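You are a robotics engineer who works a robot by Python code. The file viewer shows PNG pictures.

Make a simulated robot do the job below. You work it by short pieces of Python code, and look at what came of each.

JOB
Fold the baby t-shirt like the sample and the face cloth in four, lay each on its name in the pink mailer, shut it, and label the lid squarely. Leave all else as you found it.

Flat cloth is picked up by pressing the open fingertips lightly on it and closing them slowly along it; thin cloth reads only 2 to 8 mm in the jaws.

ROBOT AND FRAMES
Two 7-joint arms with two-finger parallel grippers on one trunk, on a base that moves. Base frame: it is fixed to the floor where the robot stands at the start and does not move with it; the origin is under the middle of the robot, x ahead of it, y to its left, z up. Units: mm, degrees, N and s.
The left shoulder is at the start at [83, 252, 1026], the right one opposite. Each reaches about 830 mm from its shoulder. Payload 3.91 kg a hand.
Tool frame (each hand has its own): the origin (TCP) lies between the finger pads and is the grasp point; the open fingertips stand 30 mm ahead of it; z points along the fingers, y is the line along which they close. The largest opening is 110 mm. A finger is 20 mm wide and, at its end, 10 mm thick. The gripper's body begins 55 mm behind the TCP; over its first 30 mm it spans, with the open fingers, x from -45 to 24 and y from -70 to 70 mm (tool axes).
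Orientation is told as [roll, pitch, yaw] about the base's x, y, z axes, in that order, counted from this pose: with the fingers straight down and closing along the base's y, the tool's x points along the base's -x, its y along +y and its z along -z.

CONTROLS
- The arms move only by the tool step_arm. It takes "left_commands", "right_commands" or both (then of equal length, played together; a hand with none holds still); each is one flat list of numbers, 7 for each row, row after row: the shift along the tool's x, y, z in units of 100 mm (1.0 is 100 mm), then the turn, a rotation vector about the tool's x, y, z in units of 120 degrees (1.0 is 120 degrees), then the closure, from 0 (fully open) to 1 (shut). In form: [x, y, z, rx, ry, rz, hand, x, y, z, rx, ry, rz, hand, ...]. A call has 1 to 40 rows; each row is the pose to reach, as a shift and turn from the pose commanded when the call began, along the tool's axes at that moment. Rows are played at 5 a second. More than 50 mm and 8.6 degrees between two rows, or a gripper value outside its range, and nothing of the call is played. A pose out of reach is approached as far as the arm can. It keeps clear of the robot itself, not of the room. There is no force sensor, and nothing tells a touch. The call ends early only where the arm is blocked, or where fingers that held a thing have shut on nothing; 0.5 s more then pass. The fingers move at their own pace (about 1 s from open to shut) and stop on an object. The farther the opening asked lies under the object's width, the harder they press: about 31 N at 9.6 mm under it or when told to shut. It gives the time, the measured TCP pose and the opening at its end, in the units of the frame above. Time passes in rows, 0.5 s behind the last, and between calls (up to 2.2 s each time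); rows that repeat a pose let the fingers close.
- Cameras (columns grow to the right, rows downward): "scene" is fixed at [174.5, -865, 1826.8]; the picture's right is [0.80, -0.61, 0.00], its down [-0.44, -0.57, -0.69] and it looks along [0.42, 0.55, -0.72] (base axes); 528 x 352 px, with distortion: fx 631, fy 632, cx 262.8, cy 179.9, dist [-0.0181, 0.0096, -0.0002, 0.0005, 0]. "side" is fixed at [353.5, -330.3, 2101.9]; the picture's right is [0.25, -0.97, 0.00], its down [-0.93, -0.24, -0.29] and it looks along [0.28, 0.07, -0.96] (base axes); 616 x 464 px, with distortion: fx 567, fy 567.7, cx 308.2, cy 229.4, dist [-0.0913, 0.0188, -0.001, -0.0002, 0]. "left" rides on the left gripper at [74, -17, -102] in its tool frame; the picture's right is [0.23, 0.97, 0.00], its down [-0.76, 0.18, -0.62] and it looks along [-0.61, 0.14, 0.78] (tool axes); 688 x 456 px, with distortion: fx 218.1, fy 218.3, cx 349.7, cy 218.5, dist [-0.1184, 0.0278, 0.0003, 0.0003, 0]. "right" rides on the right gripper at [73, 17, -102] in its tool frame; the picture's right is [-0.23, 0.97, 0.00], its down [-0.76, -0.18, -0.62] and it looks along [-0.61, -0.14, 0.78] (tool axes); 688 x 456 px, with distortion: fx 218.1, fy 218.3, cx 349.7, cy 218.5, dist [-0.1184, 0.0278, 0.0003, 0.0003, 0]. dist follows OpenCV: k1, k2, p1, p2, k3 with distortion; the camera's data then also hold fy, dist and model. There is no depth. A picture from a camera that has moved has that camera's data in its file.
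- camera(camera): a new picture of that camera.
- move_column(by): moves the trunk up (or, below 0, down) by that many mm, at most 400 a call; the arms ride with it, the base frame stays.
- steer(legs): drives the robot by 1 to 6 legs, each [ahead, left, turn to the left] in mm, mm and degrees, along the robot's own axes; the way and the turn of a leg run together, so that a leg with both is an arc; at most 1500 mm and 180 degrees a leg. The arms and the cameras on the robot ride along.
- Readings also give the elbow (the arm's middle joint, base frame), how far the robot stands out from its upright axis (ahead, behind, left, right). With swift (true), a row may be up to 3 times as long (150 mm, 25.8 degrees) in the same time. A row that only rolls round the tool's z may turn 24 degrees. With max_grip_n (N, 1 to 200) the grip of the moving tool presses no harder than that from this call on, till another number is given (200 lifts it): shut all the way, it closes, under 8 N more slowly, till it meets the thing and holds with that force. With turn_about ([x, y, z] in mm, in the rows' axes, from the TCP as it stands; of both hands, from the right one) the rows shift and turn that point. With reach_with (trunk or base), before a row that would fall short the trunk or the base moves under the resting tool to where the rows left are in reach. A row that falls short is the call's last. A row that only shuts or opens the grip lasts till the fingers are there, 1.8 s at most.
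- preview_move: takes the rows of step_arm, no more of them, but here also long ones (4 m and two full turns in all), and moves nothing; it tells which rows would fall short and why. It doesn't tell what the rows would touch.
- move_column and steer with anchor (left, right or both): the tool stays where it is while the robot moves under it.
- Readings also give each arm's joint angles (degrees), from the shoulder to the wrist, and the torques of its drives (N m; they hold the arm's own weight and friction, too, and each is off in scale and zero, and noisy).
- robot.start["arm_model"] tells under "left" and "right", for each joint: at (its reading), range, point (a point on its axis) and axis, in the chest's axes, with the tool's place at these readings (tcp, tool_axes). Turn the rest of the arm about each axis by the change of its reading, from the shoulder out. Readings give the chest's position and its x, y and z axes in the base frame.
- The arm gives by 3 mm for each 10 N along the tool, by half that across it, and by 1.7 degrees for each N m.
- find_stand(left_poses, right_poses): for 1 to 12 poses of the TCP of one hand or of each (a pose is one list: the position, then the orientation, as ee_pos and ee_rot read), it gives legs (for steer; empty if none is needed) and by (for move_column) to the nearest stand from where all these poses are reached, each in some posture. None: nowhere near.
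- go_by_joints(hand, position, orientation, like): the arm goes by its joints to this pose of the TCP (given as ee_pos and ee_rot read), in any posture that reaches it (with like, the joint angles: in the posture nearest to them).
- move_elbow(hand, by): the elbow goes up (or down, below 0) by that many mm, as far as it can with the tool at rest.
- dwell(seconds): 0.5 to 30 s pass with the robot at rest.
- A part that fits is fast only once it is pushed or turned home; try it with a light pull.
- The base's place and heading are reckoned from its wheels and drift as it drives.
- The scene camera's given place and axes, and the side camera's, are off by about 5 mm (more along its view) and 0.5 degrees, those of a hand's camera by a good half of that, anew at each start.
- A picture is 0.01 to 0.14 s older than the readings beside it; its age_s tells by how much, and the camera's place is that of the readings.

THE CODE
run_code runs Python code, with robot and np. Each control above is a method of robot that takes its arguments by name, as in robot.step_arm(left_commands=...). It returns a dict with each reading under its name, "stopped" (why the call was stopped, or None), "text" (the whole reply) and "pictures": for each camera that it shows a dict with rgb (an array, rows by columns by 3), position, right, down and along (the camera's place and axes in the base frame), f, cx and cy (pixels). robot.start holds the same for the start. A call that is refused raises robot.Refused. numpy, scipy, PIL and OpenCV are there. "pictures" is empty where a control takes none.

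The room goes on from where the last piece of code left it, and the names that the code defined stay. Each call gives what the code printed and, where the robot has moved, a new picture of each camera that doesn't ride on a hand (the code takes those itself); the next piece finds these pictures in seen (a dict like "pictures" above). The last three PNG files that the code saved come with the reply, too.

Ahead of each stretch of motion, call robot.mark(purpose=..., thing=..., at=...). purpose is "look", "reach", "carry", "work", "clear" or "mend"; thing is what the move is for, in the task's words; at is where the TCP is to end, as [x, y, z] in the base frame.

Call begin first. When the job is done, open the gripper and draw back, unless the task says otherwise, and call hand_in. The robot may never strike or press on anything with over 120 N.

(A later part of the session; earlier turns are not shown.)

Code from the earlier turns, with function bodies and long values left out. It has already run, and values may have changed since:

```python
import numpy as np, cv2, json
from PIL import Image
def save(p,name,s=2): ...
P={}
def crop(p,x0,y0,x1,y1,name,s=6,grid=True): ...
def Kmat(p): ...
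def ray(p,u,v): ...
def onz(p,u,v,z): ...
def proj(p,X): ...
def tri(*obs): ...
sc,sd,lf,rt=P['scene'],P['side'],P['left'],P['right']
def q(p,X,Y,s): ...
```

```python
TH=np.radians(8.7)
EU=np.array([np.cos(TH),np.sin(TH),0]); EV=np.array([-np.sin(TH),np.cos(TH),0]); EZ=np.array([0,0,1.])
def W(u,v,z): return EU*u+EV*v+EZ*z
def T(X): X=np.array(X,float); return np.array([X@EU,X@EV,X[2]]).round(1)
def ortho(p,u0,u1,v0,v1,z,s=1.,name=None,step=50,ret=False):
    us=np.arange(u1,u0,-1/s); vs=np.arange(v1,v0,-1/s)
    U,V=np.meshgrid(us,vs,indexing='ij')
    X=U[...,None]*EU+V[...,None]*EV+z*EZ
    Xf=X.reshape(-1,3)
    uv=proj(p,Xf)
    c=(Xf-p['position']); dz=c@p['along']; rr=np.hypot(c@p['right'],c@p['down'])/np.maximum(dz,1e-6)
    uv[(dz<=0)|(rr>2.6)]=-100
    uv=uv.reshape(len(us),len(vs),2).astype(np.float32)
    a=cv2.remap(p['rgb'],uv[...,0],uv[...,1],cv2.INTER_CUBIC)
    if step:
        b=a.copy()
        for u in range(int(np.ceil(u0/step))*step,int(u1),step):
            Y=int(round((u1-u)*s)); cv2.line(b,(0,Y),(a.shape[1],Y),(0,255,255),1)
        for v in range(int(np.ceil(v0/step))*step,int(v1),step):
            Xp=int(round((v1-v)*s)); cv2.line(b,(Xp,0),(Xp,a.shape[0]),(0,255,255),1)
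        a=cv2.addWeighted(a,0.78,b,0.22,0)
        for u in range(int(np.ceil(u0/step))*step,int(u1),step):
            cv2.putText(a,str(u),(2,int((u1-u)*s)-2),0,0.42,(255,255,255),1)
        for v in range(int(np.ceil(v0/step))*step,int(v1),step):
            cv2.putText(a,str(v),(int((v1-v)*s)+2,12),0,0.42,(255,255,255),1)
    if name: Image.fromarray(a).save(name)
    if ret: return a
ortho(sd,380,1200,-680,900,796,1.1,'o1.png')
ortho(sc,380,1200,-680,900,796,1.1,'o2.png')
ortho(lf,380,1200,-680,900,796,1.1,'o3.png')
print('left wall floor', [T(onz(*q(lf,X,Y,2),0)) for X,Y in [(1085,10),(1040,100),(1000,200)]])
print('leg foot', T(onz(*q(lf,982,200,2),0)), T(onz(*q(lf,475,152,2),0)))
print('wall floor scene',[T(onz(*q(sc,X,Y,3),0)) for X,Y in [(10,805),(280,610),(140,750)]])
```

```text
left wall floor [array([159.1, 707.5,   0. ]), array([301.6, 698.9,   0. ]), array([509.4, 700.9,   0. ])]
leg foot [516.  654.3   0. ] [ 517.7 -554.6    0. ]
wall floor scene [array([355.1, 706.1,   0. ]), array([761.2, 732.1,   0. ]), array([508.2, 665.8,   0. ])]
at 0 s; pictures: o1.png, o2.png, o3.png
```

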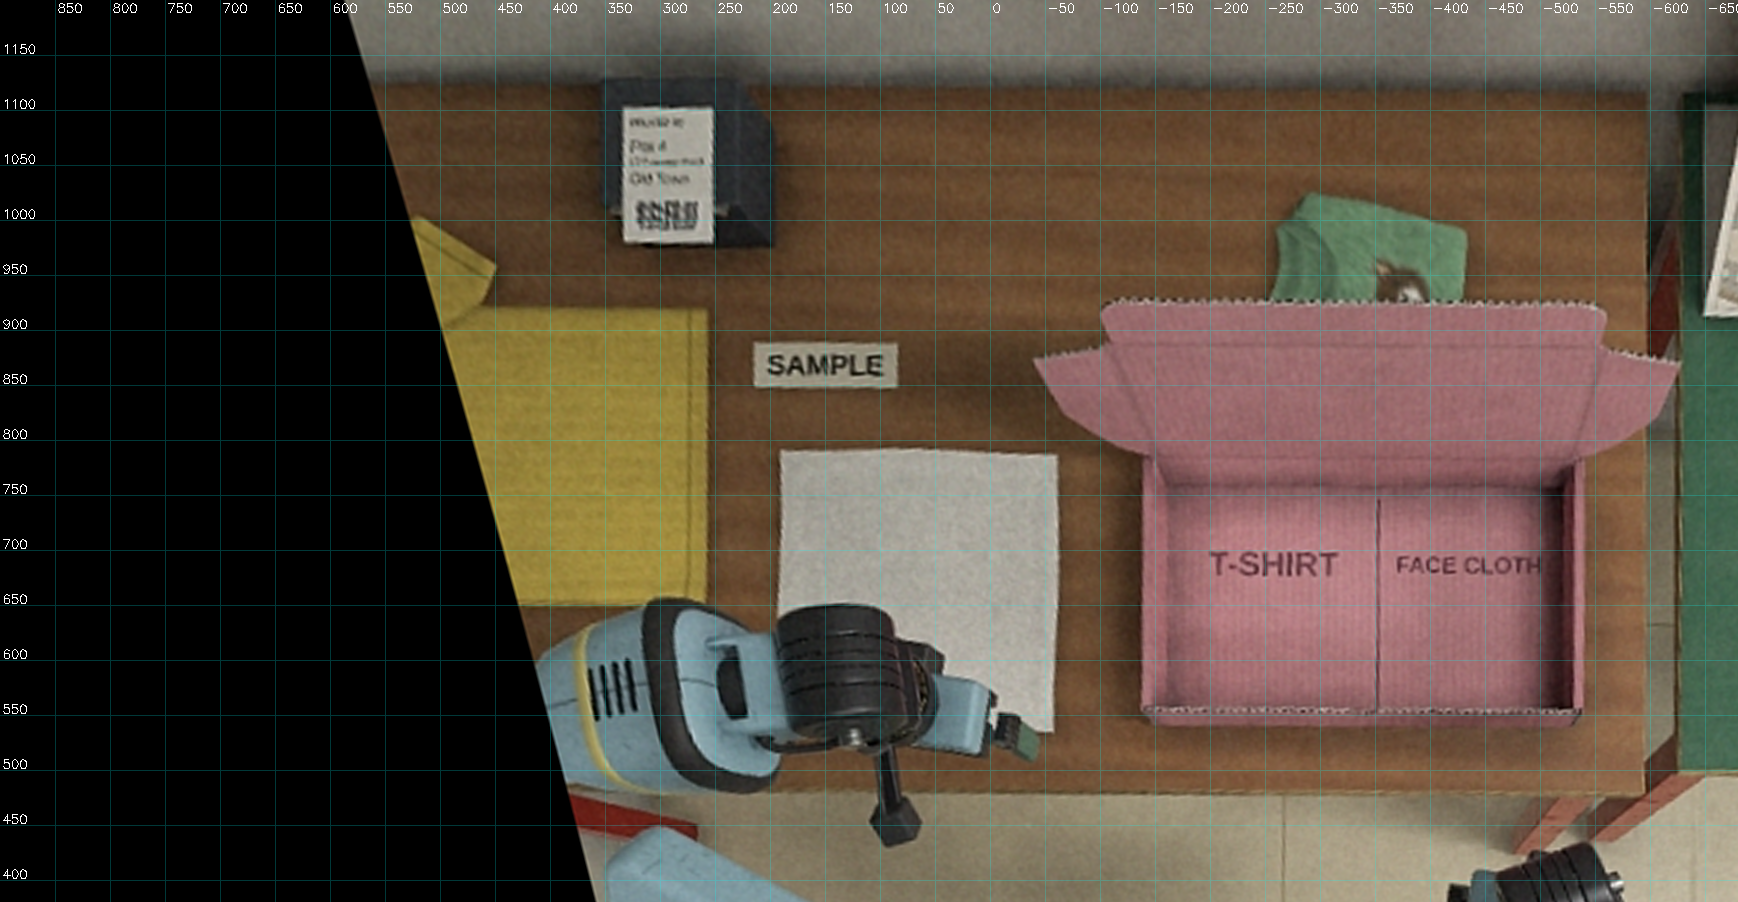

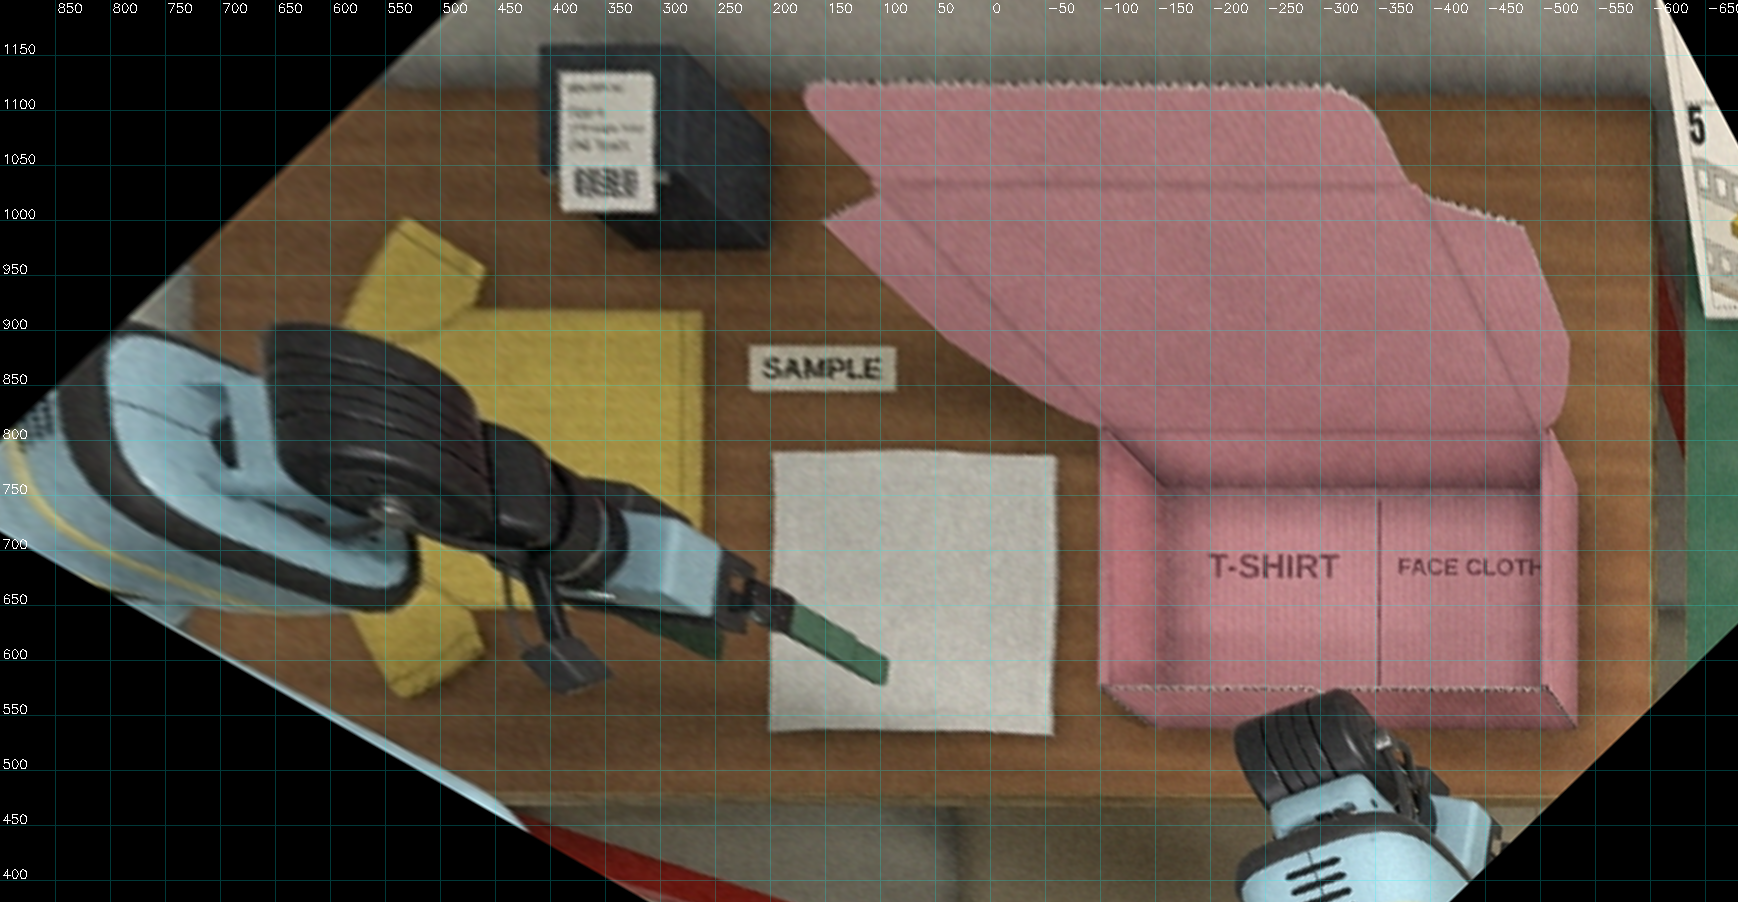

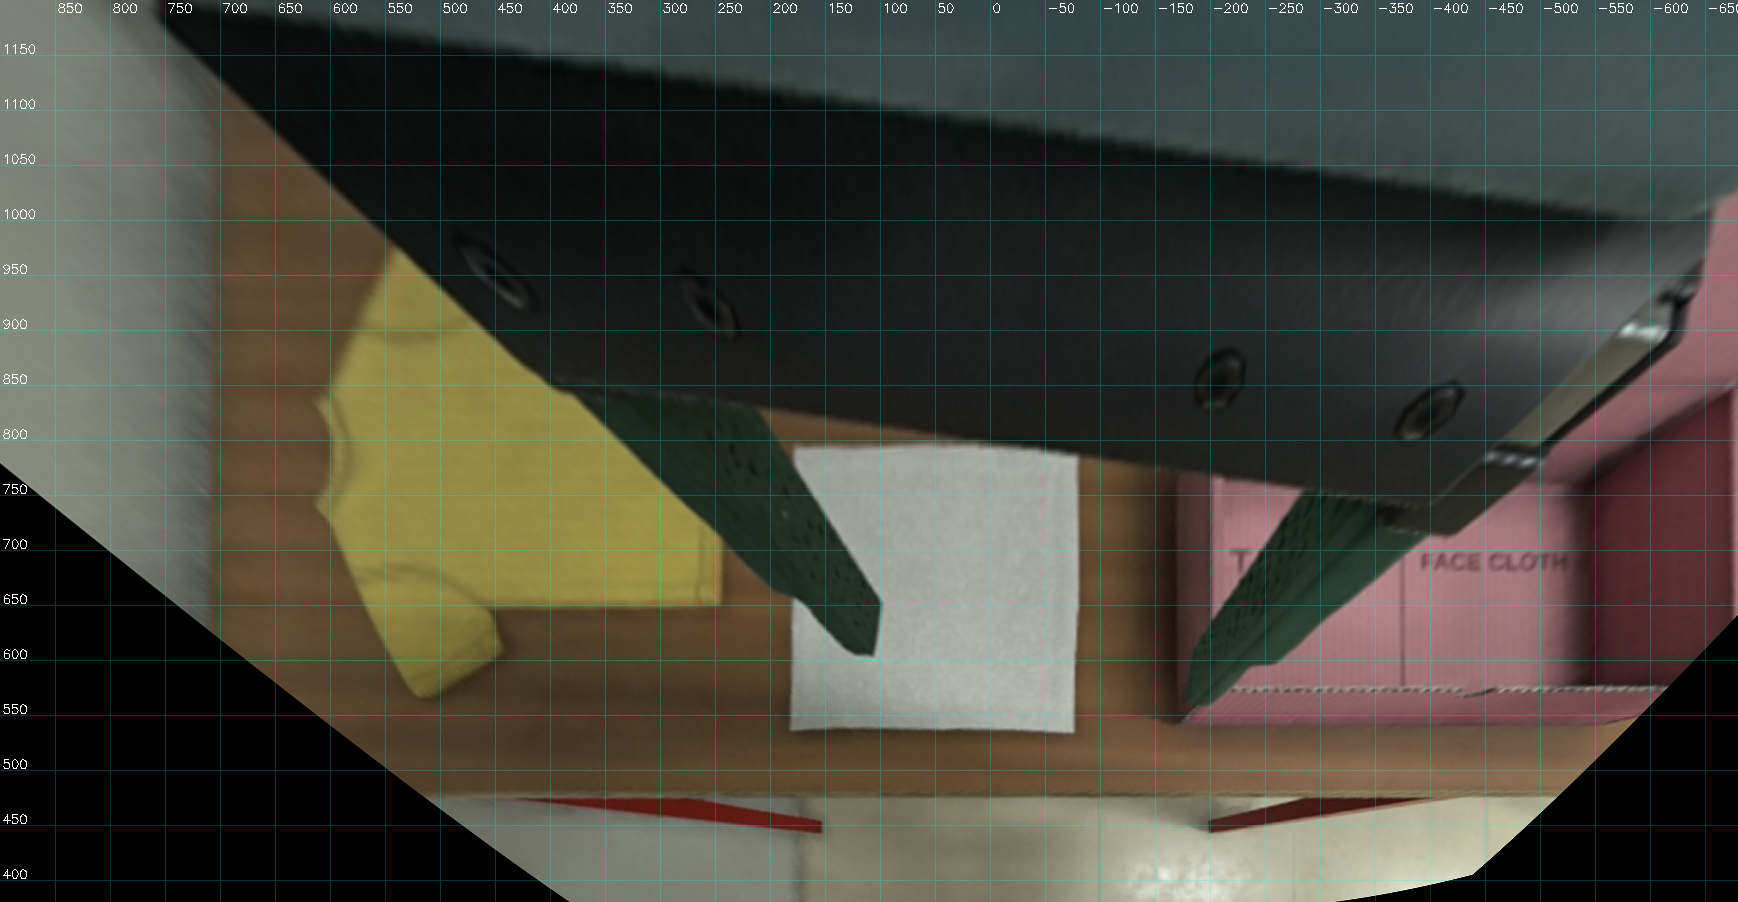

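```python
from scipy.spatial.transform import Rotation as Rot
from scipy.optimize import least_squares
R0=np.diag([-1.,1,-1])
def rpy2R(r): return Rot.from_euler('xyz',r,degrees=True).as_matrix()@R0
def R2rpy(R): return Rot.from_matrix(R@R0).as_euler('xyz',degrees=True)
AM=robot.start['arm_model']
def fk(h,qd,chest,axes):
    m=AM[h]; Rm=np.eye(3); t=np.zeros(3); pts=[]
    for i in range(7):
        p=np.array(m['point'][i]); a=np.array(m['axis'][i]); a=a/np.linalg.norm(a)
        pts.append(Rm@p+t)
        Ri=Rot.from_rotvec(a*np.radians(qd[i]-m['at'][i])).as_matrix()
        t=t+Rm@(p-Ri@p); Rm=Rm@Ri
    C=np.array(axes).T
    tcp=C@(Rm@np.array(m['tcp'])+t)+chest
    return tcp,C@Rm@np.array(m['tool_axes']).T,np.array(pts)@C.T+chest
S=robot.start
for h in ['left','right']:
    t,Rr,pts=fk(h,S[h+'_joint angles'],np.array(S['chest position']),S['chest axes']); print(t.round(1),R2rpy(Rr).round(1),pts.round(0))
def pose(u,v,z,yaw,roll=0,pitch=0): return list(W(u,v,z).round(1))+[roll,pitch,yaw+8.7]
for yl,yr in [(-90,90),(90,90),(-90,-90),(90,-90)]:
    try:
        r=robot.find_stand(left_poses=[pose(975,490,826,yl),pose(750,490,826,yl)],right_poses=[pose(905,270,826,yr),pose(820,270,826,yr)])
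        print(yl,yr,r['text'] if r else r)
    except Exception as e: print(e)
r=robot.preview_move(left_commands=[-1,2,1,0,0,0,0]); print(r)
# fingertips in the fixed cameras
def tips(h,r,w=None):
    R=rpy2R(r[h+'_ee_rot']);p=np.array(r[h+'_ee_pos']); w=r[h+'_width'] if w is None else w
    return np.array([p+R@np.array([x,s*(w/2+d),30]) for s in(-1,1) for x,d in [(-10,0),(10,0),(10,10),(-10,10)]])
def mark(p,X,x0,y0,x1,y1,name,s=8):
    crop(p,x0,y0,x1,y1,name,s); a=np.array(Image.open(name))
    for u,v in proj(p,X): cv2.circle(a,(int((u-x0+.5)*s),int((v-y0+.5)*s)),2,(255,0,0),-1)
    Image.fromarray(a).save(name)
mark(sc,tips('left',S),70,90,160,175,'c1.png',9)
mark(sd,tips('left',S),120,240,200,320,'c2.png',9)
mark(lf,tips('left',S),200,120,500,260,'c3.png',5)
```

```text
[ 496.9   31.  1024.5] [0.2 0.4 0.2] [[  83.  182. 1025.]
 [  83.  252. 1025.]
 [ 170.  279. 1066.]
 [ 381.  312. 1163.]
 [ 436.  228. 1188.]
 [ 498.   30. 1214.]
 [ 498.   31. 1159.]]
[ 431.2 -431.   935.4] [-0.1  0.1 -0.2] [[  83. -182. 1025.]
 [  83. -252. 1025.]
 [  94. -344. 1063.]
 [ 150. -554. 1152.]
 [ 250. -531. 1151.]
 [ 431. -431. 1125.]
 [ 431. -431. 1070.]]
-90 90 legs: [[375.0, 300.0, 0.0], [0.0, 0.0, 15.0]]
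by: 100.0
90 90 legs: [[375.0, 300.0, 0.0], [0.0, 0.0, 15.0]]
by: 100.0
-90 -90 legs: [[375.0, 300.0, 0.0], [0.0, 0.0, 15.0]]
by: 100.0
90 -90 legs: [[375.0, 300.0, 0.0], [0.0, 0.0, 15.0]]
by: 100.0
{'stopped': None, 'text': 'every row is in reach', 'every row is in reach': '', 'pictures': {}}
at 0 s; pictures: scene, side, c1.png, c2.png, c3.png
```

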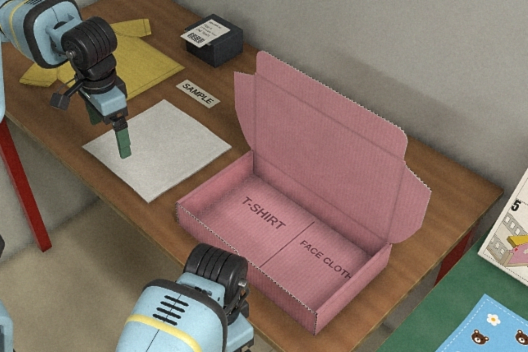

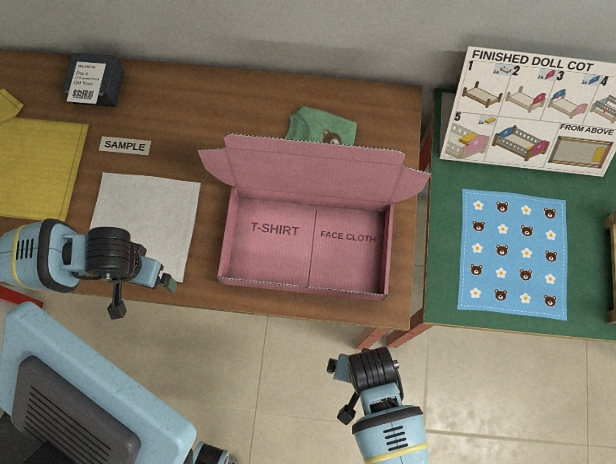

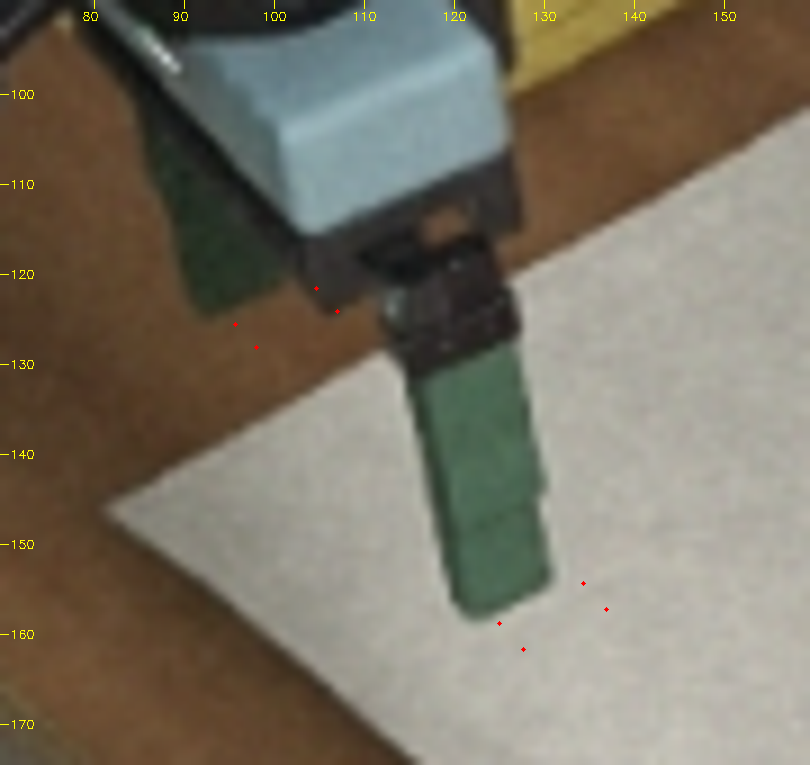

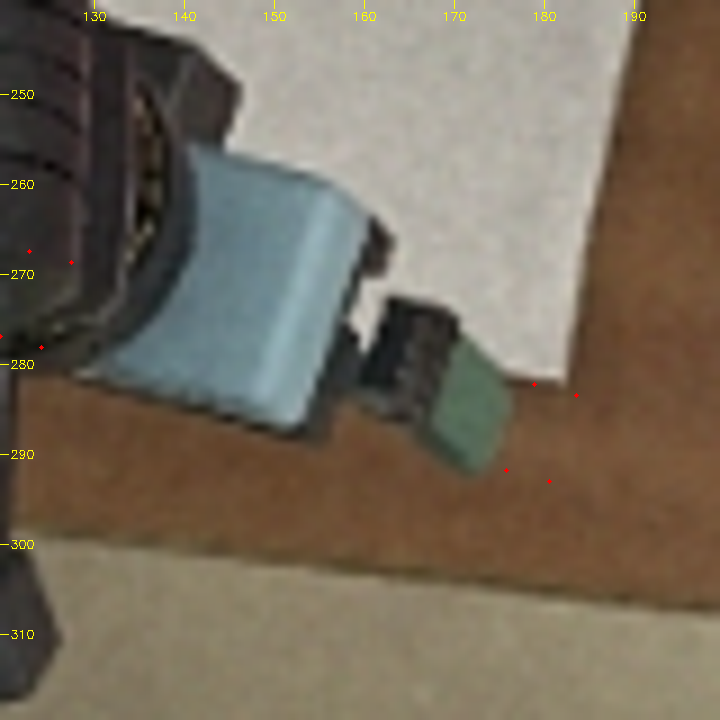

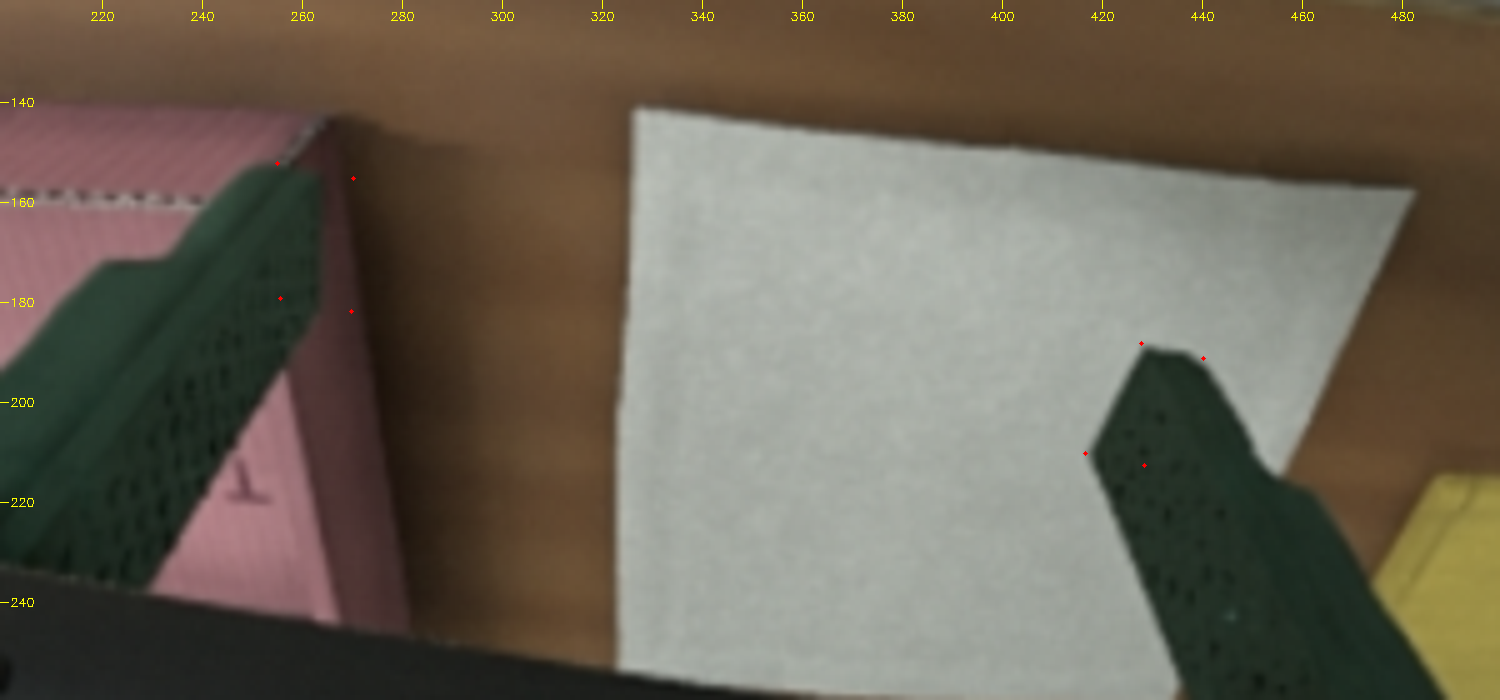

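```python
def Rt(yaw,pitch=0,roll=0):
    # orientation in table axes
    return Rot.from_euler('z',8.7,degrees=True).as_matrix()@rpy2R([roll,pitch,yaw])
def chest_for(u,v,hd,ch=np.array([66.4,0,1036.7]),ax=np.array(S['chest axes'])):
    Rz=Rot.from_euler('z',hd+8.7,degrees=True).as_matrix()
    return W(u,v,0)+Rz@ch,(Rz@ax.T).T
def rod(a,t):
    K=np.array([[0,-a[2],a[1]],[a[2],0,-a[0]],[-a[1],a[0],0]]); return np.eye(3)+np.sin(t)*K+(1-np.cos(t))*K@K
_M={h:dict(p=np.array(AM[h]['point']),a=np.array(AM[h]['axis'])/np.linalg.norm(AM[h]['axis'],axis=1)[:,None],at=np.array(AM[h]['at']),rg=np.array(AM[h]['range']),tcp=np.array(AM[h]['tcp']),ta=np.array(AM[h]['tool_axes']).T) for h in('left','right')}
def fk(h,qd,chest,axes,jac=False):
    m=_M[h]; Rm=np.eye(3); t=np.zeros(3); pts=[];axs=[]
    for i in range(7):
        p=m['p'][i];a=m['a'][i]; pts.append(Rm@p+t); axs.append(Rm@a)
        Ri=rod(a,np.radians(qd[i]-m['at'][i])); t=t+Rm@(p-Ri@p); Rm=Rm@Ri
    C=np.array(axes).T
    out=(C@(Rm@m['tcp']+t)+chest,C@Rm@m['ta'],np.array(pts)@C.T+chest)
    return out+(np.array(axs)@C.T,) if jac else out
def elbow_at(h,p,R,chest,axes,sw):
    sh=np.array(axes).T@_M[h]['p'][1]+chest; wr=p-190*R[:,2]
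    d=np.linalg.norm(wr-sh); L1,L2=334.1,309.0
    if d>L1+L2-1: return None,d
    n=(wr-sh)/d; a=(L1*L1-L2*L2+d*d)/(2*d); r=np.sqrt(L1*L1-a*a)
    out=np.cross(EZ,n)*(1 if h=='left' else -1); out/=np.linalg.norm(out); up=EZ-n*n[2]; up/=np.linalg.norm(up)
    return sh+a*n+r*(np.cos(np.radians(sw))*out+np.sin(np.radians(sw))*up),d
def ik(h,p,R,chest,axes,sw,q0):
    e,d=elbow_at(h,p,R,chest,axes,sw)
    if e is None: return None
    def f(qq):
        t,Rr,pts=fk(h,qq,chest,axes)
        return np.r_[t-p,Rot.from_matrix(Rr@R.T).as_rotvec()*300,(pts[3]-e)*0.3]
    s=least_squares(f,q0,method='lm',max_nfev=400)
    return s.x,np.abs(s.fun).max(),e,d
def margin(h,qq): rg=_M[h]['rg']; return np.minimum(qq-rg[:,0],rg[:,1]-qq)
QL=np.array([80,50,-50,80,-80,80,-40.]);QR=np.array([60,90,30,80,100,-85,20.])
def show(h,st,u,v,z,yaw,sws=(-30,0,30,60),pitch=0,roll=0):
    ch,ax=chest_for(*st)
    for sw in sws:
        o=ik(h,W(u,v,z),Rt(yaw,pitch,roll),ch,ax,sw,QL if h=='left' else QR)
        if o is None: print(h,(u,v),'far');break
        print(h,(u,v,yaw),'sw',sw,'q',o[0].round(0),'err %.1f'%o[1],'elb',T(o[2]).round(0),'d %.0f'%o[3],'mg %.0f'%margin(h,o[0]).min())
st=(305,180,4)
for a in [(967,490,826,90),(967,490,826,-90),(763,490,826,90),(785,590,826,0),(603,490,826,90)]: show('left',st,*a)
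for a in [(905,268,826,90),(905,268,826,-90),(665,268,826,90)]: show('right',st,*a)
```

```text
left (967, 490, 90) sw -30 q [ 110.   23.  -57.   53. -117.  103.  -71.] err 0.1 elb [672. 565. 962.] d 599 mg 12
left (967, 490, 90) sw 0 q [123.  27. -90.  53. -90.  89. -67.] err 0.1 elb [ 672.  581. 1020.] d 599 mg 26
left (967, 490, 90) sw 30 q [ 137.   23. -123.   53.  -63.   76.  -71.] err 0.1 elb [ 674.  565. 1079.] d 599 mg 24
left (967, 490, 90) sw 60 q [ 146.   13. -153.   53.  -33.   65.  -80.] err 0.1 elb [ 678.  523. 1121.] d 599 mg -6
left (967, 490, -90) sw -30 q [ 110.   23.  -57.   53. -117.  103.  109.] err 0.1 elb [672. 565. 962.] d 599 mg 12
left (967, 490, -90) sw 0 q [123.  27. -90.  53. -90.  89. 113.] err 0.1 elb [ 672.  581. 1020.] d 599 mg 26
left (967, 490, -90) sw 30 q [ 137.   23. -123.   53.  -63.   76.  109.] err 0.1 elb [ 674.  565. 1079.] d 599 mg 24
left (967, 490, -90) sw 60 q [ 146.   13. -153.   53.  -33.   65.  100.] err 0.1 elb [ 678.  523. 1121.] d 599 mg -6
left (763, 490, 90) sw -30 q [  86.   48.  -42.  115. -107.  115.  -41.] err 0.1 elb [555. 683. 894.] d 397 mg -0
left (763, 490, 90) sw 0 q [123.  58. -90. 115. -91.  89. -37.] err 0.1 elb [ 553.  717. 1020.] d 397 mg 26
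left (763, 490, 90) sw 30 q [ 160.   48. -138.  115.  -75.   63.  -40.] err 0.1 elb [ 560.  684. 1146.] d 397 mg 9
left (763, 490, 90) sw 60 q [ 175.   26. -164.  115.  -51.   40.  -55.] err 0.1 elb [ 575.  592. 1239.] d 397 mg -17
left (785, 590, 0) sw -30 q [  82.   54.  -34.  104. -110.  113. -150.] err 0.1 elb [523. 708. 904.] d 442 mg 2
left (785, 590, 0) sw 0 q [ 122.   66.  -89.  104.  -91.   89. -146.] err 0.1 elb [ 514.  739. 1020.] d 442 mg 26
left (785, 590, 0) sw 30 q [ 163.   55. -145.  104.  -73.   65. -149.] err 0.1 elb [ 527.  710. 1137.] d 442 mg 2
left (785, 590, 0) sw 60 q [ 175.   33. -173.  104.  -46.   44. -164.] err 0.1 elb [ 558.  631. 1222.] d 442 mg -26
left (603, 490, 90) sw -30 q [ 60.  58. -20. 147. -99. 119. -26.] err 0.1 elb [457. 720. 871.] d 239 mg -4
left (603, 490, 90) sw 0 q [-59. 103.  91. 147. -92.  90. -23.] err 0.2 elb [ 454.  761. 1019.] d 239 mg -3
left (603, 490, 90) sw 30 q [ 183.   59. -159.  147.  -87.   60.  -24.] err 0.2 elb [ 468.  723. 1168.] d 239 mg -13
left (603, 490, 90) sw 60 q [ 191.   31. -177.  147.  -77.   31.  -30.] err 0.1 elb [ 496.  618. 1276.] d 239 mg -30
right (905, 268, 90) sw -30 q [ 831.   -7. -424.   52.  242.  102.  148.] err 0.1 elb [721.  26. 963.] d 601 mg -661
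right (905, 268, 90) sw 0 q [ 1.1644e+04 -5.0000e+00 -1.1610e+04  5.2000e+01  9.0000e+01 -8.9000e+01
 -2.9000e+01] err 0.1 elb [ 730.   14. 1020.] d 601 mg -11474
right (905, 268, 90) sw 30 q [ 1.1656e+04 -8.0000e+00 -1.1636e+04  5.2000e+01  1.1700e+02 -7.6000e+01
 -3.2000e+01] err 0.1 elb [ 722.   27. 1078.] d 601 mg -11489
right (905, 268, 90) sw 60 q [ 11666.    -16. -11662.     52.    147.    -66.    -42.] err 0.0 elb [ 699.   62. 1120.] d 601 mg -11515
right (905, 268, -90) sw -30 q [ 111.   -7.  -64.   52.   62. -102.  148.] err 0.1 elb [721.  26. 963.] d 601 mg 13
right (905, 268, -90) sw 0 q [124.  -5. -90.  52.  90. -89. 151.] err 0.1 elb [ 730.   14. 1020.] d 601 mg 18
right (905, 268, -90) sw 30 q [ 136.   -8. -116.   52.  117.  -76.  148.] err 0.1 elb [ 722.   27. 1078.] d 601 mg 15
right (905, 268, -90) sw 60 q [ 146.  -16. -142.   52.  147.  -66.  138.] err 0.1 elb [ 699.   62. 1120.] d 601 mg 5
right (665, 268, 90) sw -30 q [ 11804.   -170. -11231.    273.   1687.   -110.   1084.] err 0.1 elb [710. -14. 899.] d 423 mg -11634
right (665, 268, 90) sw 0 q [ 1.1643e+04 -7.0000e+00 -1.1071e+04  2.7300e+02  4.5890e+03 -8.9000e+01
  3.9680e+03] err 0.1 elb [ 738.  -32. 1020.] d 423 mg -11473
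right (665, 268, 90) sw 30 q [ 1.1663e+04 -1.1000e+01 -1.1451e+04  2.7300e+02 -3.3090e+03 -6.8000e+01
 -3.5960e+03] err 0.1 elb [ 714.  -10. 1141.] d 423 mg -11493
right (665, 268, 90) sw 60 q [ 5921.   -20. -5709.   273.   -40.   -50.  -370.] err 0.1 elb [ 645.   46. 1230.] d 423 mg -5751
at 0 s; pictures: none, as the robot has not moved
```

```python
def segdist(p,a,b):
    t=np.clip((p-a)@(b-a)/((b-a)@(b-a)),0,1); return np.linalg.norm(p-a-t*(b-a))
LIDPTS=np.array([W(760,v,z) for v,z in [(-112,1053),(-114,1000),(-122,950),(-140,900),(-170,1075),(-178,1140),(-250,1140),(-250,1050),(-250,950),(-350,1140),(-350,1050),(-350,950),(-450,1140),(-450,1050),(-450,950),(-170,1000),(-170,920)]])
def clear(st,h,u,v,z,sws=(0,20),R=None):
    ch,ax=chest_for(*st); p=W(u,v,z); R=Rt(90) if R is None else R
    sh=np.array(ax).T@_M[h]['p'][1]+ch; wr=p-190*R[:,2]; wall=1e9;lid=1e9
    for sw in sws:
        e,d=elbow_at(h,p,R,ch,ax,sw)
        if e is None: return d,0,0
        wall=min(wall,705-T(e)[1]); lid=min(lid,min(min(segdist(x,sh,e),segdist(x,e,wr),segdist(x,wr,p-55*R[:,2])) for x in LIDPTS))
    return d,wall,lid
def best(Ls,Rs,us,vs,hds,dmax=627):
    out=[]
    for u in us:
        b=None
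        for v in vs:
            for hd in hds:
                st=(u,v,hd); ch,ax=chest_for(*st)
                ok=all(np.linalg.norm(W(*p)+190*EZ-(np.array(ax).T@_M[h]['p'][1]+ch))<=dmax for h,ps in(('left',Ls),('right',Rs)) for p in ps)
                if not ok: continue
                cl=[clear(st,'left',*p) for p in Ls]; cr=[clear(st,'right',*p) for p in Rs]
                sc_=min([c[1] for c in cl]+[c[2] for c in cr])
                if b is None or sc_>b[0]: b=(round(sc_),st,np.round(cl).tolist(),np.round(cr).tolist())
        print(b)
print('far, to past apex'); best([(965,490,826),(850,490,910)],[(903,270,826),(858,270,865)],range(280,361,20),range(40,220,10),range(0,22,2))
print('far, whole'); best([(965,490,826),(765,490,835)],[(903,270,826),(828,270,835)],range(280,381,20),range(40,220,10),range(0,22,2))
print('near+half'); best([(605,490,826),(805,490,835),(785,592,826)],[(668,270,826),(742,270,835)],range(180,281,20),range(-40,120,10),range(6,30,2),dmax=632)
```

```text
far, to past apex
(53, (280, 170, 4), [[623.0, 166.0, 626.0], [514.0, 53.0, 609.0]], [[627.0, 657.0, 173.0], [590.0, 698.0, 127.0]])
(75, (300, 130, 8), [[626.0, 190.0, 615.0], [518.0, 75.0, 609.0]], [[616.0, 685.0, 134.0], [581.0, 714.0, 101.0]])
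(91, (320, 90, 8), [[614.0, 188.0, 595.0], [508.0, 91.0, 608.0]], [[626.0, 687.0, 129.0], [594.0, 718.0, 95.0]])
(84, (340, 80, 6), [[589.0, 162.0, 580.0], [484.0, 84.0, 580.0]], [[627.0, 691.0, 122.0], [596.0, 721.0, 89.0]])
(78, (360, 60, 6), [[575.0, 159.0, 552.0], [472.0, 91.0, 552.0]], [[627.0, 698.0, 107.0], [597.0, 725.0, 78.0]])
far, whole
(5, (280, 170, 4), [[623.0, 166.0, 626.0], [425.0, 5.0, 603.0]], [[627.0, 657.0, 173.0], [566.0, 713.0, 113.0]])
(28, (300, 130, 8), [[626.0, 190.0, 615.0], [430.0, 28.0, 603.0]], [[616.0, 685.0, 134.0], [558.0, 724.0, 92.0]])
(59, (320, 80, 10), [[625.0, 212.0, 585.0], [433.0, 59.0, 603.0]], [[624.0, 692.0, 121.0], [571.0, 730.0, 82.0]])
(69, (340, 50, 12), [[622.0, 221.0, 564.0], [434.0, 79.0, 579.0]], [[622.0, 703.0, 99.0], [572.0, 734.0, 69.0]])
(69, (360, 50, 8), [[586.0, 174.0, 552.0], [400.0, 71.0, 552.0]], [[625.0, 702.0, 100.0], [577.0, 734.0, 69.0]])
(63, (380, 50, 6), [[559.0, 150.0, 532.0], [375.0, 67.0, 532.0]], [[621.0, 709.0, 87.0], [573.0, 736.0, 63.0]])
near+half
(69, (180, 60, 10), [[422.0, 69.0, 623.0], [611.0, 198.0, 604.0], [628.0, 180.0, 673.0]], [[573.0, 732.0, 173.0], [623.0, 701.0, 206.0]])
(91, (200, 30, 12), [[425.0, 91.0, 623.0], [609.0, 211.0, 602.0], [631.0, 202.0, 648.0]], [[576.0, 735.0, 157.0], [622.0, 710.0, 186.0]])
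(105, (220, 10, 14), [[424.0, 105.0, 623.0], [605.0, 216.0, 601.0], [631.0, 212.0, 631.0]], [[573.0, 738.0, 139.0], [616.0, 720.0, 161.0]])
(130, (240, -20, 14), [[424.0, 130.0, 615.0], [598.0, 225.0, 599.0], [630.0, 226.0, 604.0]], [[589.0, 739.0, 140.0], [628.0, 719.0, 168.0]])
(130, (260, -30, 14), [[414.0, 137.0, 593.0], [584.0, 216.0, 590.0], [619.0, 213.0, 591.0]], [[588.0, 740.0, 130.0], [625.0, 725.0, 151.0]])
(133, (280, -30, 10), [[386.0, 139.0, 561.0], [551.0, 190.0, 561.0], [589.0, 183.0, 561.0]], [[595.0, 740.0, 133.0], [631.0, 722.0, 160.0]])
at 0 s; pictures: none, as the robot has not moved
```

```python
from scipy.interpolate import PchipInterpolator, CubicSpline
CMD={h:[np.array(S[h+'_ee_pos'],float),rpy2R([0,0,0]),0.0] for h in('left','right')}
LAST=dict(S); LOG=[]
def meas(h,r=None):
    r=r or LAST; return np.array(r[h+'_ee_pos'],float),rpy2R(r[h+'_ee_rot'])
def resync(hs=('left','right')):
    for h in hs: CMD[h][0],CMD[h][1]=meas(h)
def cl(w): return float(np.clip(1-w/110.,0,1))
def interp(h,keys,n,ease=True,kind='pchip'):
    """keys: (row, p, R, closure); None keeps the former value"""
    p0,Rs,c0=CMD[h]; ts=[0];ps=[p0];Rl=[Rs];cs=[c0]
    for t,p,R,c in keys:
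        ts.append(t);ps.append(ps[-1] if p is None else np.array(p,float));Rl.append(Rl[-1] if R is None else R);cs.append(cs[-1] if c is None else c)
    rv=[Rot.from_matrix(Rs.T@R).as_rotvec() for R in Rl]
    ts=np.array(ts,float); Y=np.c_[np.array(ps),np.array(rv)]; t=np.minimum(np.arange(1,n+1),ts[-1])
    if kind=='lin': Z=np.stack([np.interp(t,ts,Y[:,i]) for i in range(6)],1)
    else:
        if ease:
            e=1.0 if ease is True else ease
            f=PchipInterpolator(np.r_[-e,ts,ts[-1]+e],np.r_[Y[:1],Y,Y[-1:]])
        else: f=PchipInterpolator(ts,Y)
        Z=f(t)
    C=np.interp(t,ts,cs)
    return [(Z[i,:3],Rs@Rot.from_rotvec(Z[i,3:]).as_matrix(),float(C[i])) for i in range(n)]
def torows(h,poses):
    p0,Rs,_=CMD[h]; out=[]
    for p,R,c in poses: out+=list(Rs.T@(p-p0)/100)+list(np.degrees(Rot.from_matrix(Rs.T@R).as_rotvec())/120)+[float(np.clip(c,0,1))]
    return [float(x) for x in out]
def steps(h,poses):
    pp,RR=CMD[h][:2]; a=b=0
    for p,R,c in poses:
        a=max(a,np.linalg.norm(p-pp)); b=max(b,np.degrees(np.linalg.norm(Rot.from_matrix(RR.T@R).as_rotvec()))); pp,RR=p,R
    return round(a,1),round(b,1)
def status(r=None):
    r=r or LAST
    for h in('left','right'):
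        p,R=meas(h,r); e=Rot.from_matrix(R@CMD[h][1].T).as_rotvec()
        print(h,'T',T(p),'dev',(T(p)-T(CMD[h][0])).round(1),'rotdev',np.degrees(e).round(1),'w',r[h+'_width'],'elb',T(r[h+'_elbow']).round(0),'q',r[h+'_joint angles'],'tq',r[h+'_joint torques'])
    print('t',r['clock'],'base',r['robot x, y, heading'],'out',r['stands out'],'chest',r['chest position'],'stopped',r['stopped'])
def play(L=None,R=None,preview=False,quiet=False,**kw):
    global LAST
    a={}
    if L is not None: a['left_commands']=torows('left',L)
    if R is not None: a['right_commands']=torows('right',R)
    if preview:
        print('steps',[steps(h,x) for h,x in(('left',L),('right',R)) if x is not None], robot.preview_move(**a)['text']); return
    r=robot.step_arm(**a,**kw); LAST=r; LOG.append(r)
    for h,x in(('left',L),('right',R)):
        if x is not None: CMD[h]=[x[-1][0].copy(),x[-1][1].copy(),x[-1][2]]
    if r['stopped']: print('STOPPED:',r['text'])
    if not quiet: status(r)
    return r
def go(L=None,R=None,preview=False,quiet=False,kind='pchip',ease=True,**kw):
    n=int(max([k[-1][0] for k in(L,R) if k]))
    return play(interp('left',L,n,ease,kind) if L else None,interp('right',R,n,ease,kind) if R else None,preview,quiet,**kw)
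PICS=[]
def cam(c):
    p=robot.camera(camera=c)['pictures'][c]; p['name']=c; p['clock']=LAST['clock']; p['rd']=LAST; PICS.append(p); return p
for c in P: P[c]['name']=c; P[c]['rd']=S; P[c]['clock']=0
def basepose(r=None):
    x,y,hd=(r or LAST)['robot x, y, heading']; return np.array([x,y,0.]),Rot.from_euler('z',hd,degrees=True).as_matrix()
def asfrom(st,p,R):
    # pose now that will be (p,R) once the robot stands at st
    b,Rb=basepose(); Rn=Rot.from_euler('z',st[2]+8.7,degrees=True).as_matrix(); M=Rb@Rn.T
    return b+M@(p-W(st[0],st[1],0)),M@R
F=(320,85,10)
for h,p,R in [('left',W(968,492,822),Rt(90)),('right',W(905,270,822),Rt(90))]:
    pp,RR=asfrom(F,p,R); print(h,pp.round(0),R2rpy(RR).round(1))
    print(robot.preview_move(**{h+'_commands':torows(h,[(pp,RR,0)])})['text'])
    for du in (10,20,30):
        pp,RR=asfrom(F,p+EU*du,R); print(du,robot.preview_move(**{h+'_commands':torows(h,[(pp,RR,0)])})['text'])
```

```text
left [711. 285. 822.] [ 0.   0.  79.9]
every row is in reach
10 every row is in reach
20 left hand would fall short: row 1 (row 1: the arm is stretched; short by 6.0 mm and 1.0 degrees; the last pose is in reach with the trunk moved by -50.0 mm; with reach_with the robot looks for a place from which the rows are in reach)
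30 left hand would fall short: row 1 (row 1: the arm is stretched; short by 21.0 mm and 4.0 degrees; the last pose is in reach with the trunk moved by -100.0 mm; with reach_with the robot looks for a place from which the rows are in reach)
right [610.  78. 822.] [ 0.   0.  79.9]
right hand would fall short: row 1 (row 1: joint 2 at its end (1 is at the shoulder); short by 240.0 mm and 34.0 degrees; the last pose is in reach with the trunk moved by 50.0 mm; with reach_with the robot looks for a place from which the rows are in reach)
10 right hand would fall short: row 1 (row 1: joint 2 at its end (1 is at the shoulder); short by 243.0 mm and 35.0 degrees; no clear posture reaches the last pose from here; it does with the base 0.0 mm ahead and 100.0 to the left; it does with the tool turned by [30.0, -5.0, 0.0] degrees about the base axes; with reach_with the robot looks for a place from which the rows are in reach)
20 right hand would fall short: row 1 (row 1: joint 2 at its end (1 is at the shoulder); short by 246.0 mm and 35.0 degrees; no clear posture reaches the last pose from here; it does with the base 0.0 mm ahead and 100.0 to the left; it does with the tool turned by [30.0, -5.0, 0.0] degrees about the base axes; with reach_with the robot looks for a place from which the rows are in reach)
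30 right hand would fall short: row 1 (row 1: joint 2 at its end (1 is at the shoulder); short by 249.0 mm and 35.0 degrees; no clear posture reaches the last pose from here; it does with the base 71.0 mm ahead and 71.0 to the left; it does with the tool turned by [30.0, -5.0, 0.0] degrees about the base axes; with reach_with the robot looks for a place from which the rows are in reach)
at 0 s; pictures: scene, side
```

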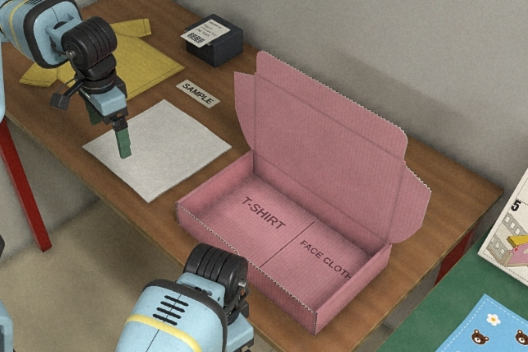

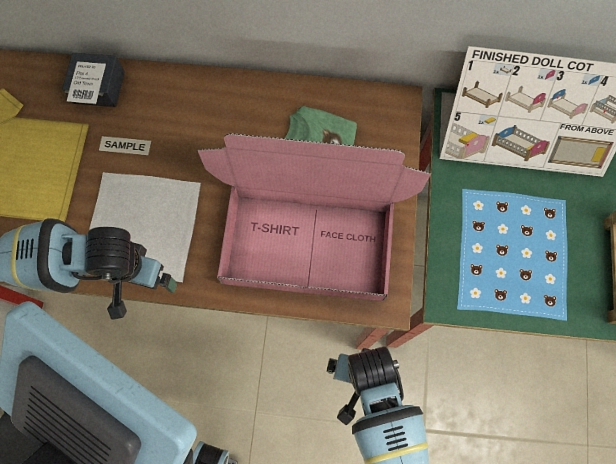

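```python
QR=np.array([120,10,-90,70,90,-88,0.])
QL=np.array([120,30,-90,70,-90,88,-60.])
for a in [(905,270,826,90),(828,270,835,90),(880,270,950,10)]: show('right',F,*a,sws=(-30,0,20,40))
N=(225,25,14)
for a in [(668,270,826,90),(742,270,835,90)]: show('right',N,*a,sws=(-30,0,20,40))
pp,RR=asfrom(F,W(880,262,950),Rt(10)); print(pp,R2rpy(RR))
for via in [None,(520,-330,950),(560,-300,960),(600,-350,960),(450,-250,930)]:
    keys=([(4,via,None,None)] if via else [])+[(14,pp,RR,0)]
    print(via); go(R=keys,L=[(14,*asfrom(F,W(940,470,940),Rt(90)),0)],preview=True)
```

```text
right (905, 270, 90) sw -30 q [114. -15. -64.  40.  61. -99. -29.] err 0.1 elb [732.  16. 980.] d 622 mg 8
right (905, 270, 90) sw 0 q [123. -13. -90.  40.  90. -89. -27.] err 0.1 elb [ 740.    9. 1020.] d 622 mg 10
right (905, 270, 90) sw 20 q [ 130.  -14. -108.   40.  108.  -82.  -28.] err 0.1 elb [ 737.   13. 1048.] d 622 mg 9
right (905, 270, 90) sw 40 q [ 136.  -17. -125.   40.  128.  -76.  -31.] err 0.1 elb [ 728.   24. 1073.] d 622 mg 6
right (828, 270, 90) sw -30 q [ 109.   -9.  -66.   67.   65. -107.  -11.] err 0.1 elb [743. -17. 950.] d 567 mg 8
right (828, 270, 90) sw 0 q [124.  -6. -90.  67.  90. -90.  -8.] err 0.1 elb [ 758.  -31. 1025.] d 567 mg 17
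right (828, 270, 90) sw 20 q [ 135.   -7. -106.   67.  107.  -79.   -9.] err 0.1 elb [ 751.  -25. 1077.] d 567 mg 16
right (828, 270, 90) sw 40 q [ 145.  -11. -121.   67.  125.  -68.  -14.] err 0.1 elb [ 732.   -7. 1122.] d 567 mg 12
right (880, 270, 10) sw -30 q [ 124.  -15.  -58.   45.   66. -112.   56.] err 0.1 elb [ 736.   16. 1038.] d 614 mg 3
right (880, 270, 10) sw 0 q [ 135.  -12.  -84.   45.   94. -100.   58.] err 0.1 elb [7.380e+02 1.000e+00 1.085e+03] d 614 mg 11
right (880, 270, 10) sw 20 q [ 142.  -12. -101.   45.  112.  -92.   56.] err 0.1 elb [7.300e+02 1.000e+00 1.117e+03] d 614 mg 11
right (880, 270, 10) sw 40 q [ 149.  -15. -118.   45.  131.  -85.   52.] err 0.1 elb [ 714.    9. 1145.] d 614 mg 8
right (668, 270, 90) sw -30 q [ 107.  -13.  -69.   70.   65. -107.   -0.] err 0.1 elb [641. -28. 941.] d 558 mg 8
right (668, 270, 90) sw 0 q [124. -10. -91.  70.  89. -89.   4.] err 0.1 elb [ 659.  -39. 1020.] d 558 mg 13
right (668, 270, 90) sw 20 q [ 135.  -11. -105.   70.  106.  -77.    2.] err 0.1 elb [ 652.  -33. 1075.] d 558 mg 12
right (668, 270, 90) sw 40 q [ 145.  -15. -120.   70.  123.  -67.   -3.] err 0.1 elb [ 629.  -17. 1123.] d 558 mg 8
right (742, 270, 90) sw -30 q [ 112.  -15.  -66.   52.   63. -103.  -15.] err 0.1 elb [640. -16. 968.] d 601 mg 8
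right (742, 270, 90) sw 0 q [124. -12. -90.  52.  90. -90. -11.] err 0.1 elb [ 652.  -26. 1025.] d 601 mg 11
right (742, 270, 90) sw 20 q [ 133.  -13. -106.   52.  108.  -81.  -13.] err 0.1 elb [ 646.  -21. 1064.] d 601 mg 10
right (742, 270, 90) sw 40 q [ 141.  -17. -122.   52.  127.  -73.  -17.] err 0.1 elb [ 631.   -9. 1098.] d 601 mg 6
[583.6616913   74.05169624 950.        ] [ 0.   0.  -0.1]
None
steps [(np.float64(33.1), np.float64(8.5)), (np.float64(56.2), np.float64(0.0))] right hand would fall short: row 8, 9, 10, 11, 12, 13, 14 (row 8: joint 2 at its end (1 is at the shoulder); short by 19.0 mm and 0.0 degrees; the last pose is in reach with the trunk moved by 150.0 mm; with reach_with the robot looks for a place from which the rows are in reach)
(520, -330, 950)
steps [(np.float64(33.1), np.float64(8.5)), (np.float64(54.7), np.float64(0.0))] right hand would fall short: row 8, 9, 10, 11, 12, 13, 14 (row 8: joint 2 at its end (1 is at the shoulder); short by 23.0 mm and 0.0 degrees; the last pose is in reach with the trunk moved by 150.0 mm; with reach_with the robot looks for a place from which the rows are in reach)
(560, -300, 960)
steps [(np.float64(33.1), np.float64(8.5)), (np.float64(62.0), np.float64(0.0))] right hand would fall short: row 7, 8, 9, 10, 11, 12, 13, 14 (row 7: joint 2 at its end (1 is at the shoulder); short by 14.0 mm and 0.0 degrees; the last pose is in reach with the trunk moved by 150.0 mm; with reach_with the robot looks for a place from which the rows are in reach)
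(600, -350, 960)
steps [(np.float64(33.1), np.float64(8.5)), (np.float64(64.3), np.float64(0.0))] right hand would fall short: row 8, 9, 10, 11, 12, 13, 14 (row 8: joint 2 at its end (1 is at the shoulder); short by 45.0 mm and 0.0 degrees; the last pose is in reach with the trunk moved by 150.0 mm; with reach_with the robot looks for a place from which the rows are in reach)
(450, -250, 930)
steps [(np.float64(33.1), np.float64(8.5)), (np.float64(60.2), np.float64(0.0))] right hand would fall short: row 7, 8, 9, 10, 11, 12, 13, 14 (row 7: joint 2 at its end (1 is at the shoulder); short by 4.0 mm and 0.0 degrees; the last pose is in reach with the trunk moved by 150.0 mm; with reach_with the robot looks for a place from which the rows are in reach)
at 0 s; pictures: scene, side
```

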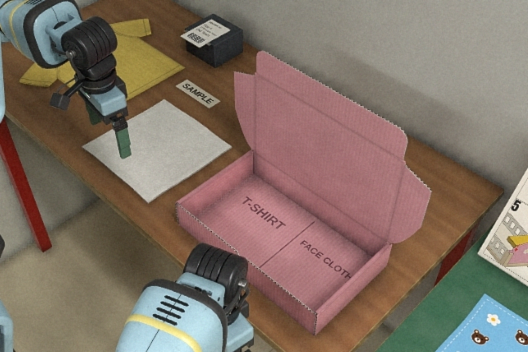

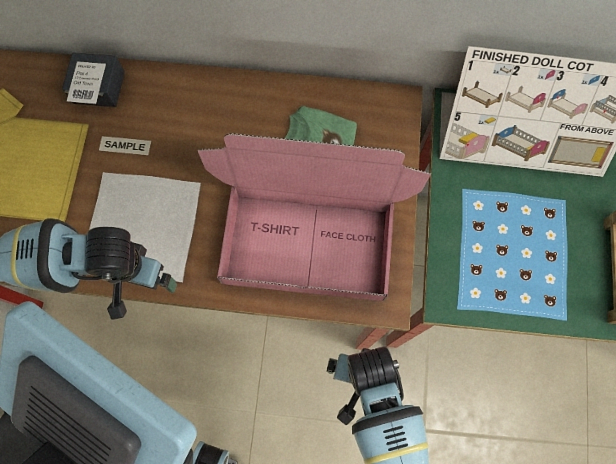

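```python
q0=np.array(S['right_joint angles']); ch0=np.array(S['chest position']); ax0=S['chest axes']
def trace(h,q0,q1,ch,ax,n=11):
    for s in np.linspace(0,1,n):
        t,Rr,pts=fk(h,q0+(q1-q0)*s,ch,ax); print('%.1f'%s,'tip',T(t+30*Rr[:,2]).round(0),'wrist',T(pts[5]).round(0),'elb',T(pts[3]).round(0),'rpy',R2rpy(Rr).round(0))
o=ik('right',pp,RR,ch0,ax0,5,np.array([135,-12,-84,45,94,-100,58.])); print(o)
trace('right',q0,o[0],ch0,ax0)
```

```text
(array([136.43284594,  -9.16539795, -88.2812783 ,  48.49406542,
        99.14741515, -97.68848831,  58.5497057 ]), np.float64(0.08580783238454615), array([ 399.37095628, -169.69614905, 1094.12067021]), np.float64(608.3767349977879))
0.0 tip [ 361. -491.  905.] wrist [ 361. -491. 1125.] elb [  64. -570. 1152.] rpy [-0.  0. -0.]
0.1 tip [ 355. -534.  884.] wrist [ 337. -570. 1101.] elb [  29. -589. 1091.] rpy [ 10.  -1. -15.]
0.2 tip [ 363. -545.  844.] wrist [ 330. -618. 1049.] elb [  24. -595. 1021.] rpy [ 21.   3. -24.]
0.3 tip [ 392. -521.  801.] wrist [ 354. -629.  989.] elb [  50. -588.  956.] rpy [ 30.  10. -27.]
0.4 tip [ 438. -465.  770.] wrist [ 407. -602.  939.] elb [ 102. -568.  906.] rpy [ 37.  17. -25.]
0.5 tip [ 490. -386.  761.] wrist [ 477. -541.  916.] elb [ 170. -536.  882.] rpy [ 41.  22. -19.]
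0.6 tip [ 534. -294.  774.] wrist [ 547. -452.  927.] elb [ 244. -491.  887.] rpy [ 40.  24. -12.]
0.7 tip [ 564. -203.  802.] wrist [ 600. -344.  967.] elb [ 308. -436.  919.] rpy [36. 23. -6.]
0.8 tip [ 579. -123.  837.] wrist [ 624. -230. 1024.] elb [ 355. -371.  971.] rpy [26. 19. -2.]
0.9 tip [585. -60. 875.] wrist [ 619. -118. 1085.] elb [ 376. -301. 1033.] rpy [14. 12. -0.]
1.0 tip [588. -15. 920.] wrist [ 588.  -15. 1140.] elb [ 369. -228. 1094.] rpy [ 0. -0. -0.]
at 0 s; pictures: none, as the robot has not moved
```

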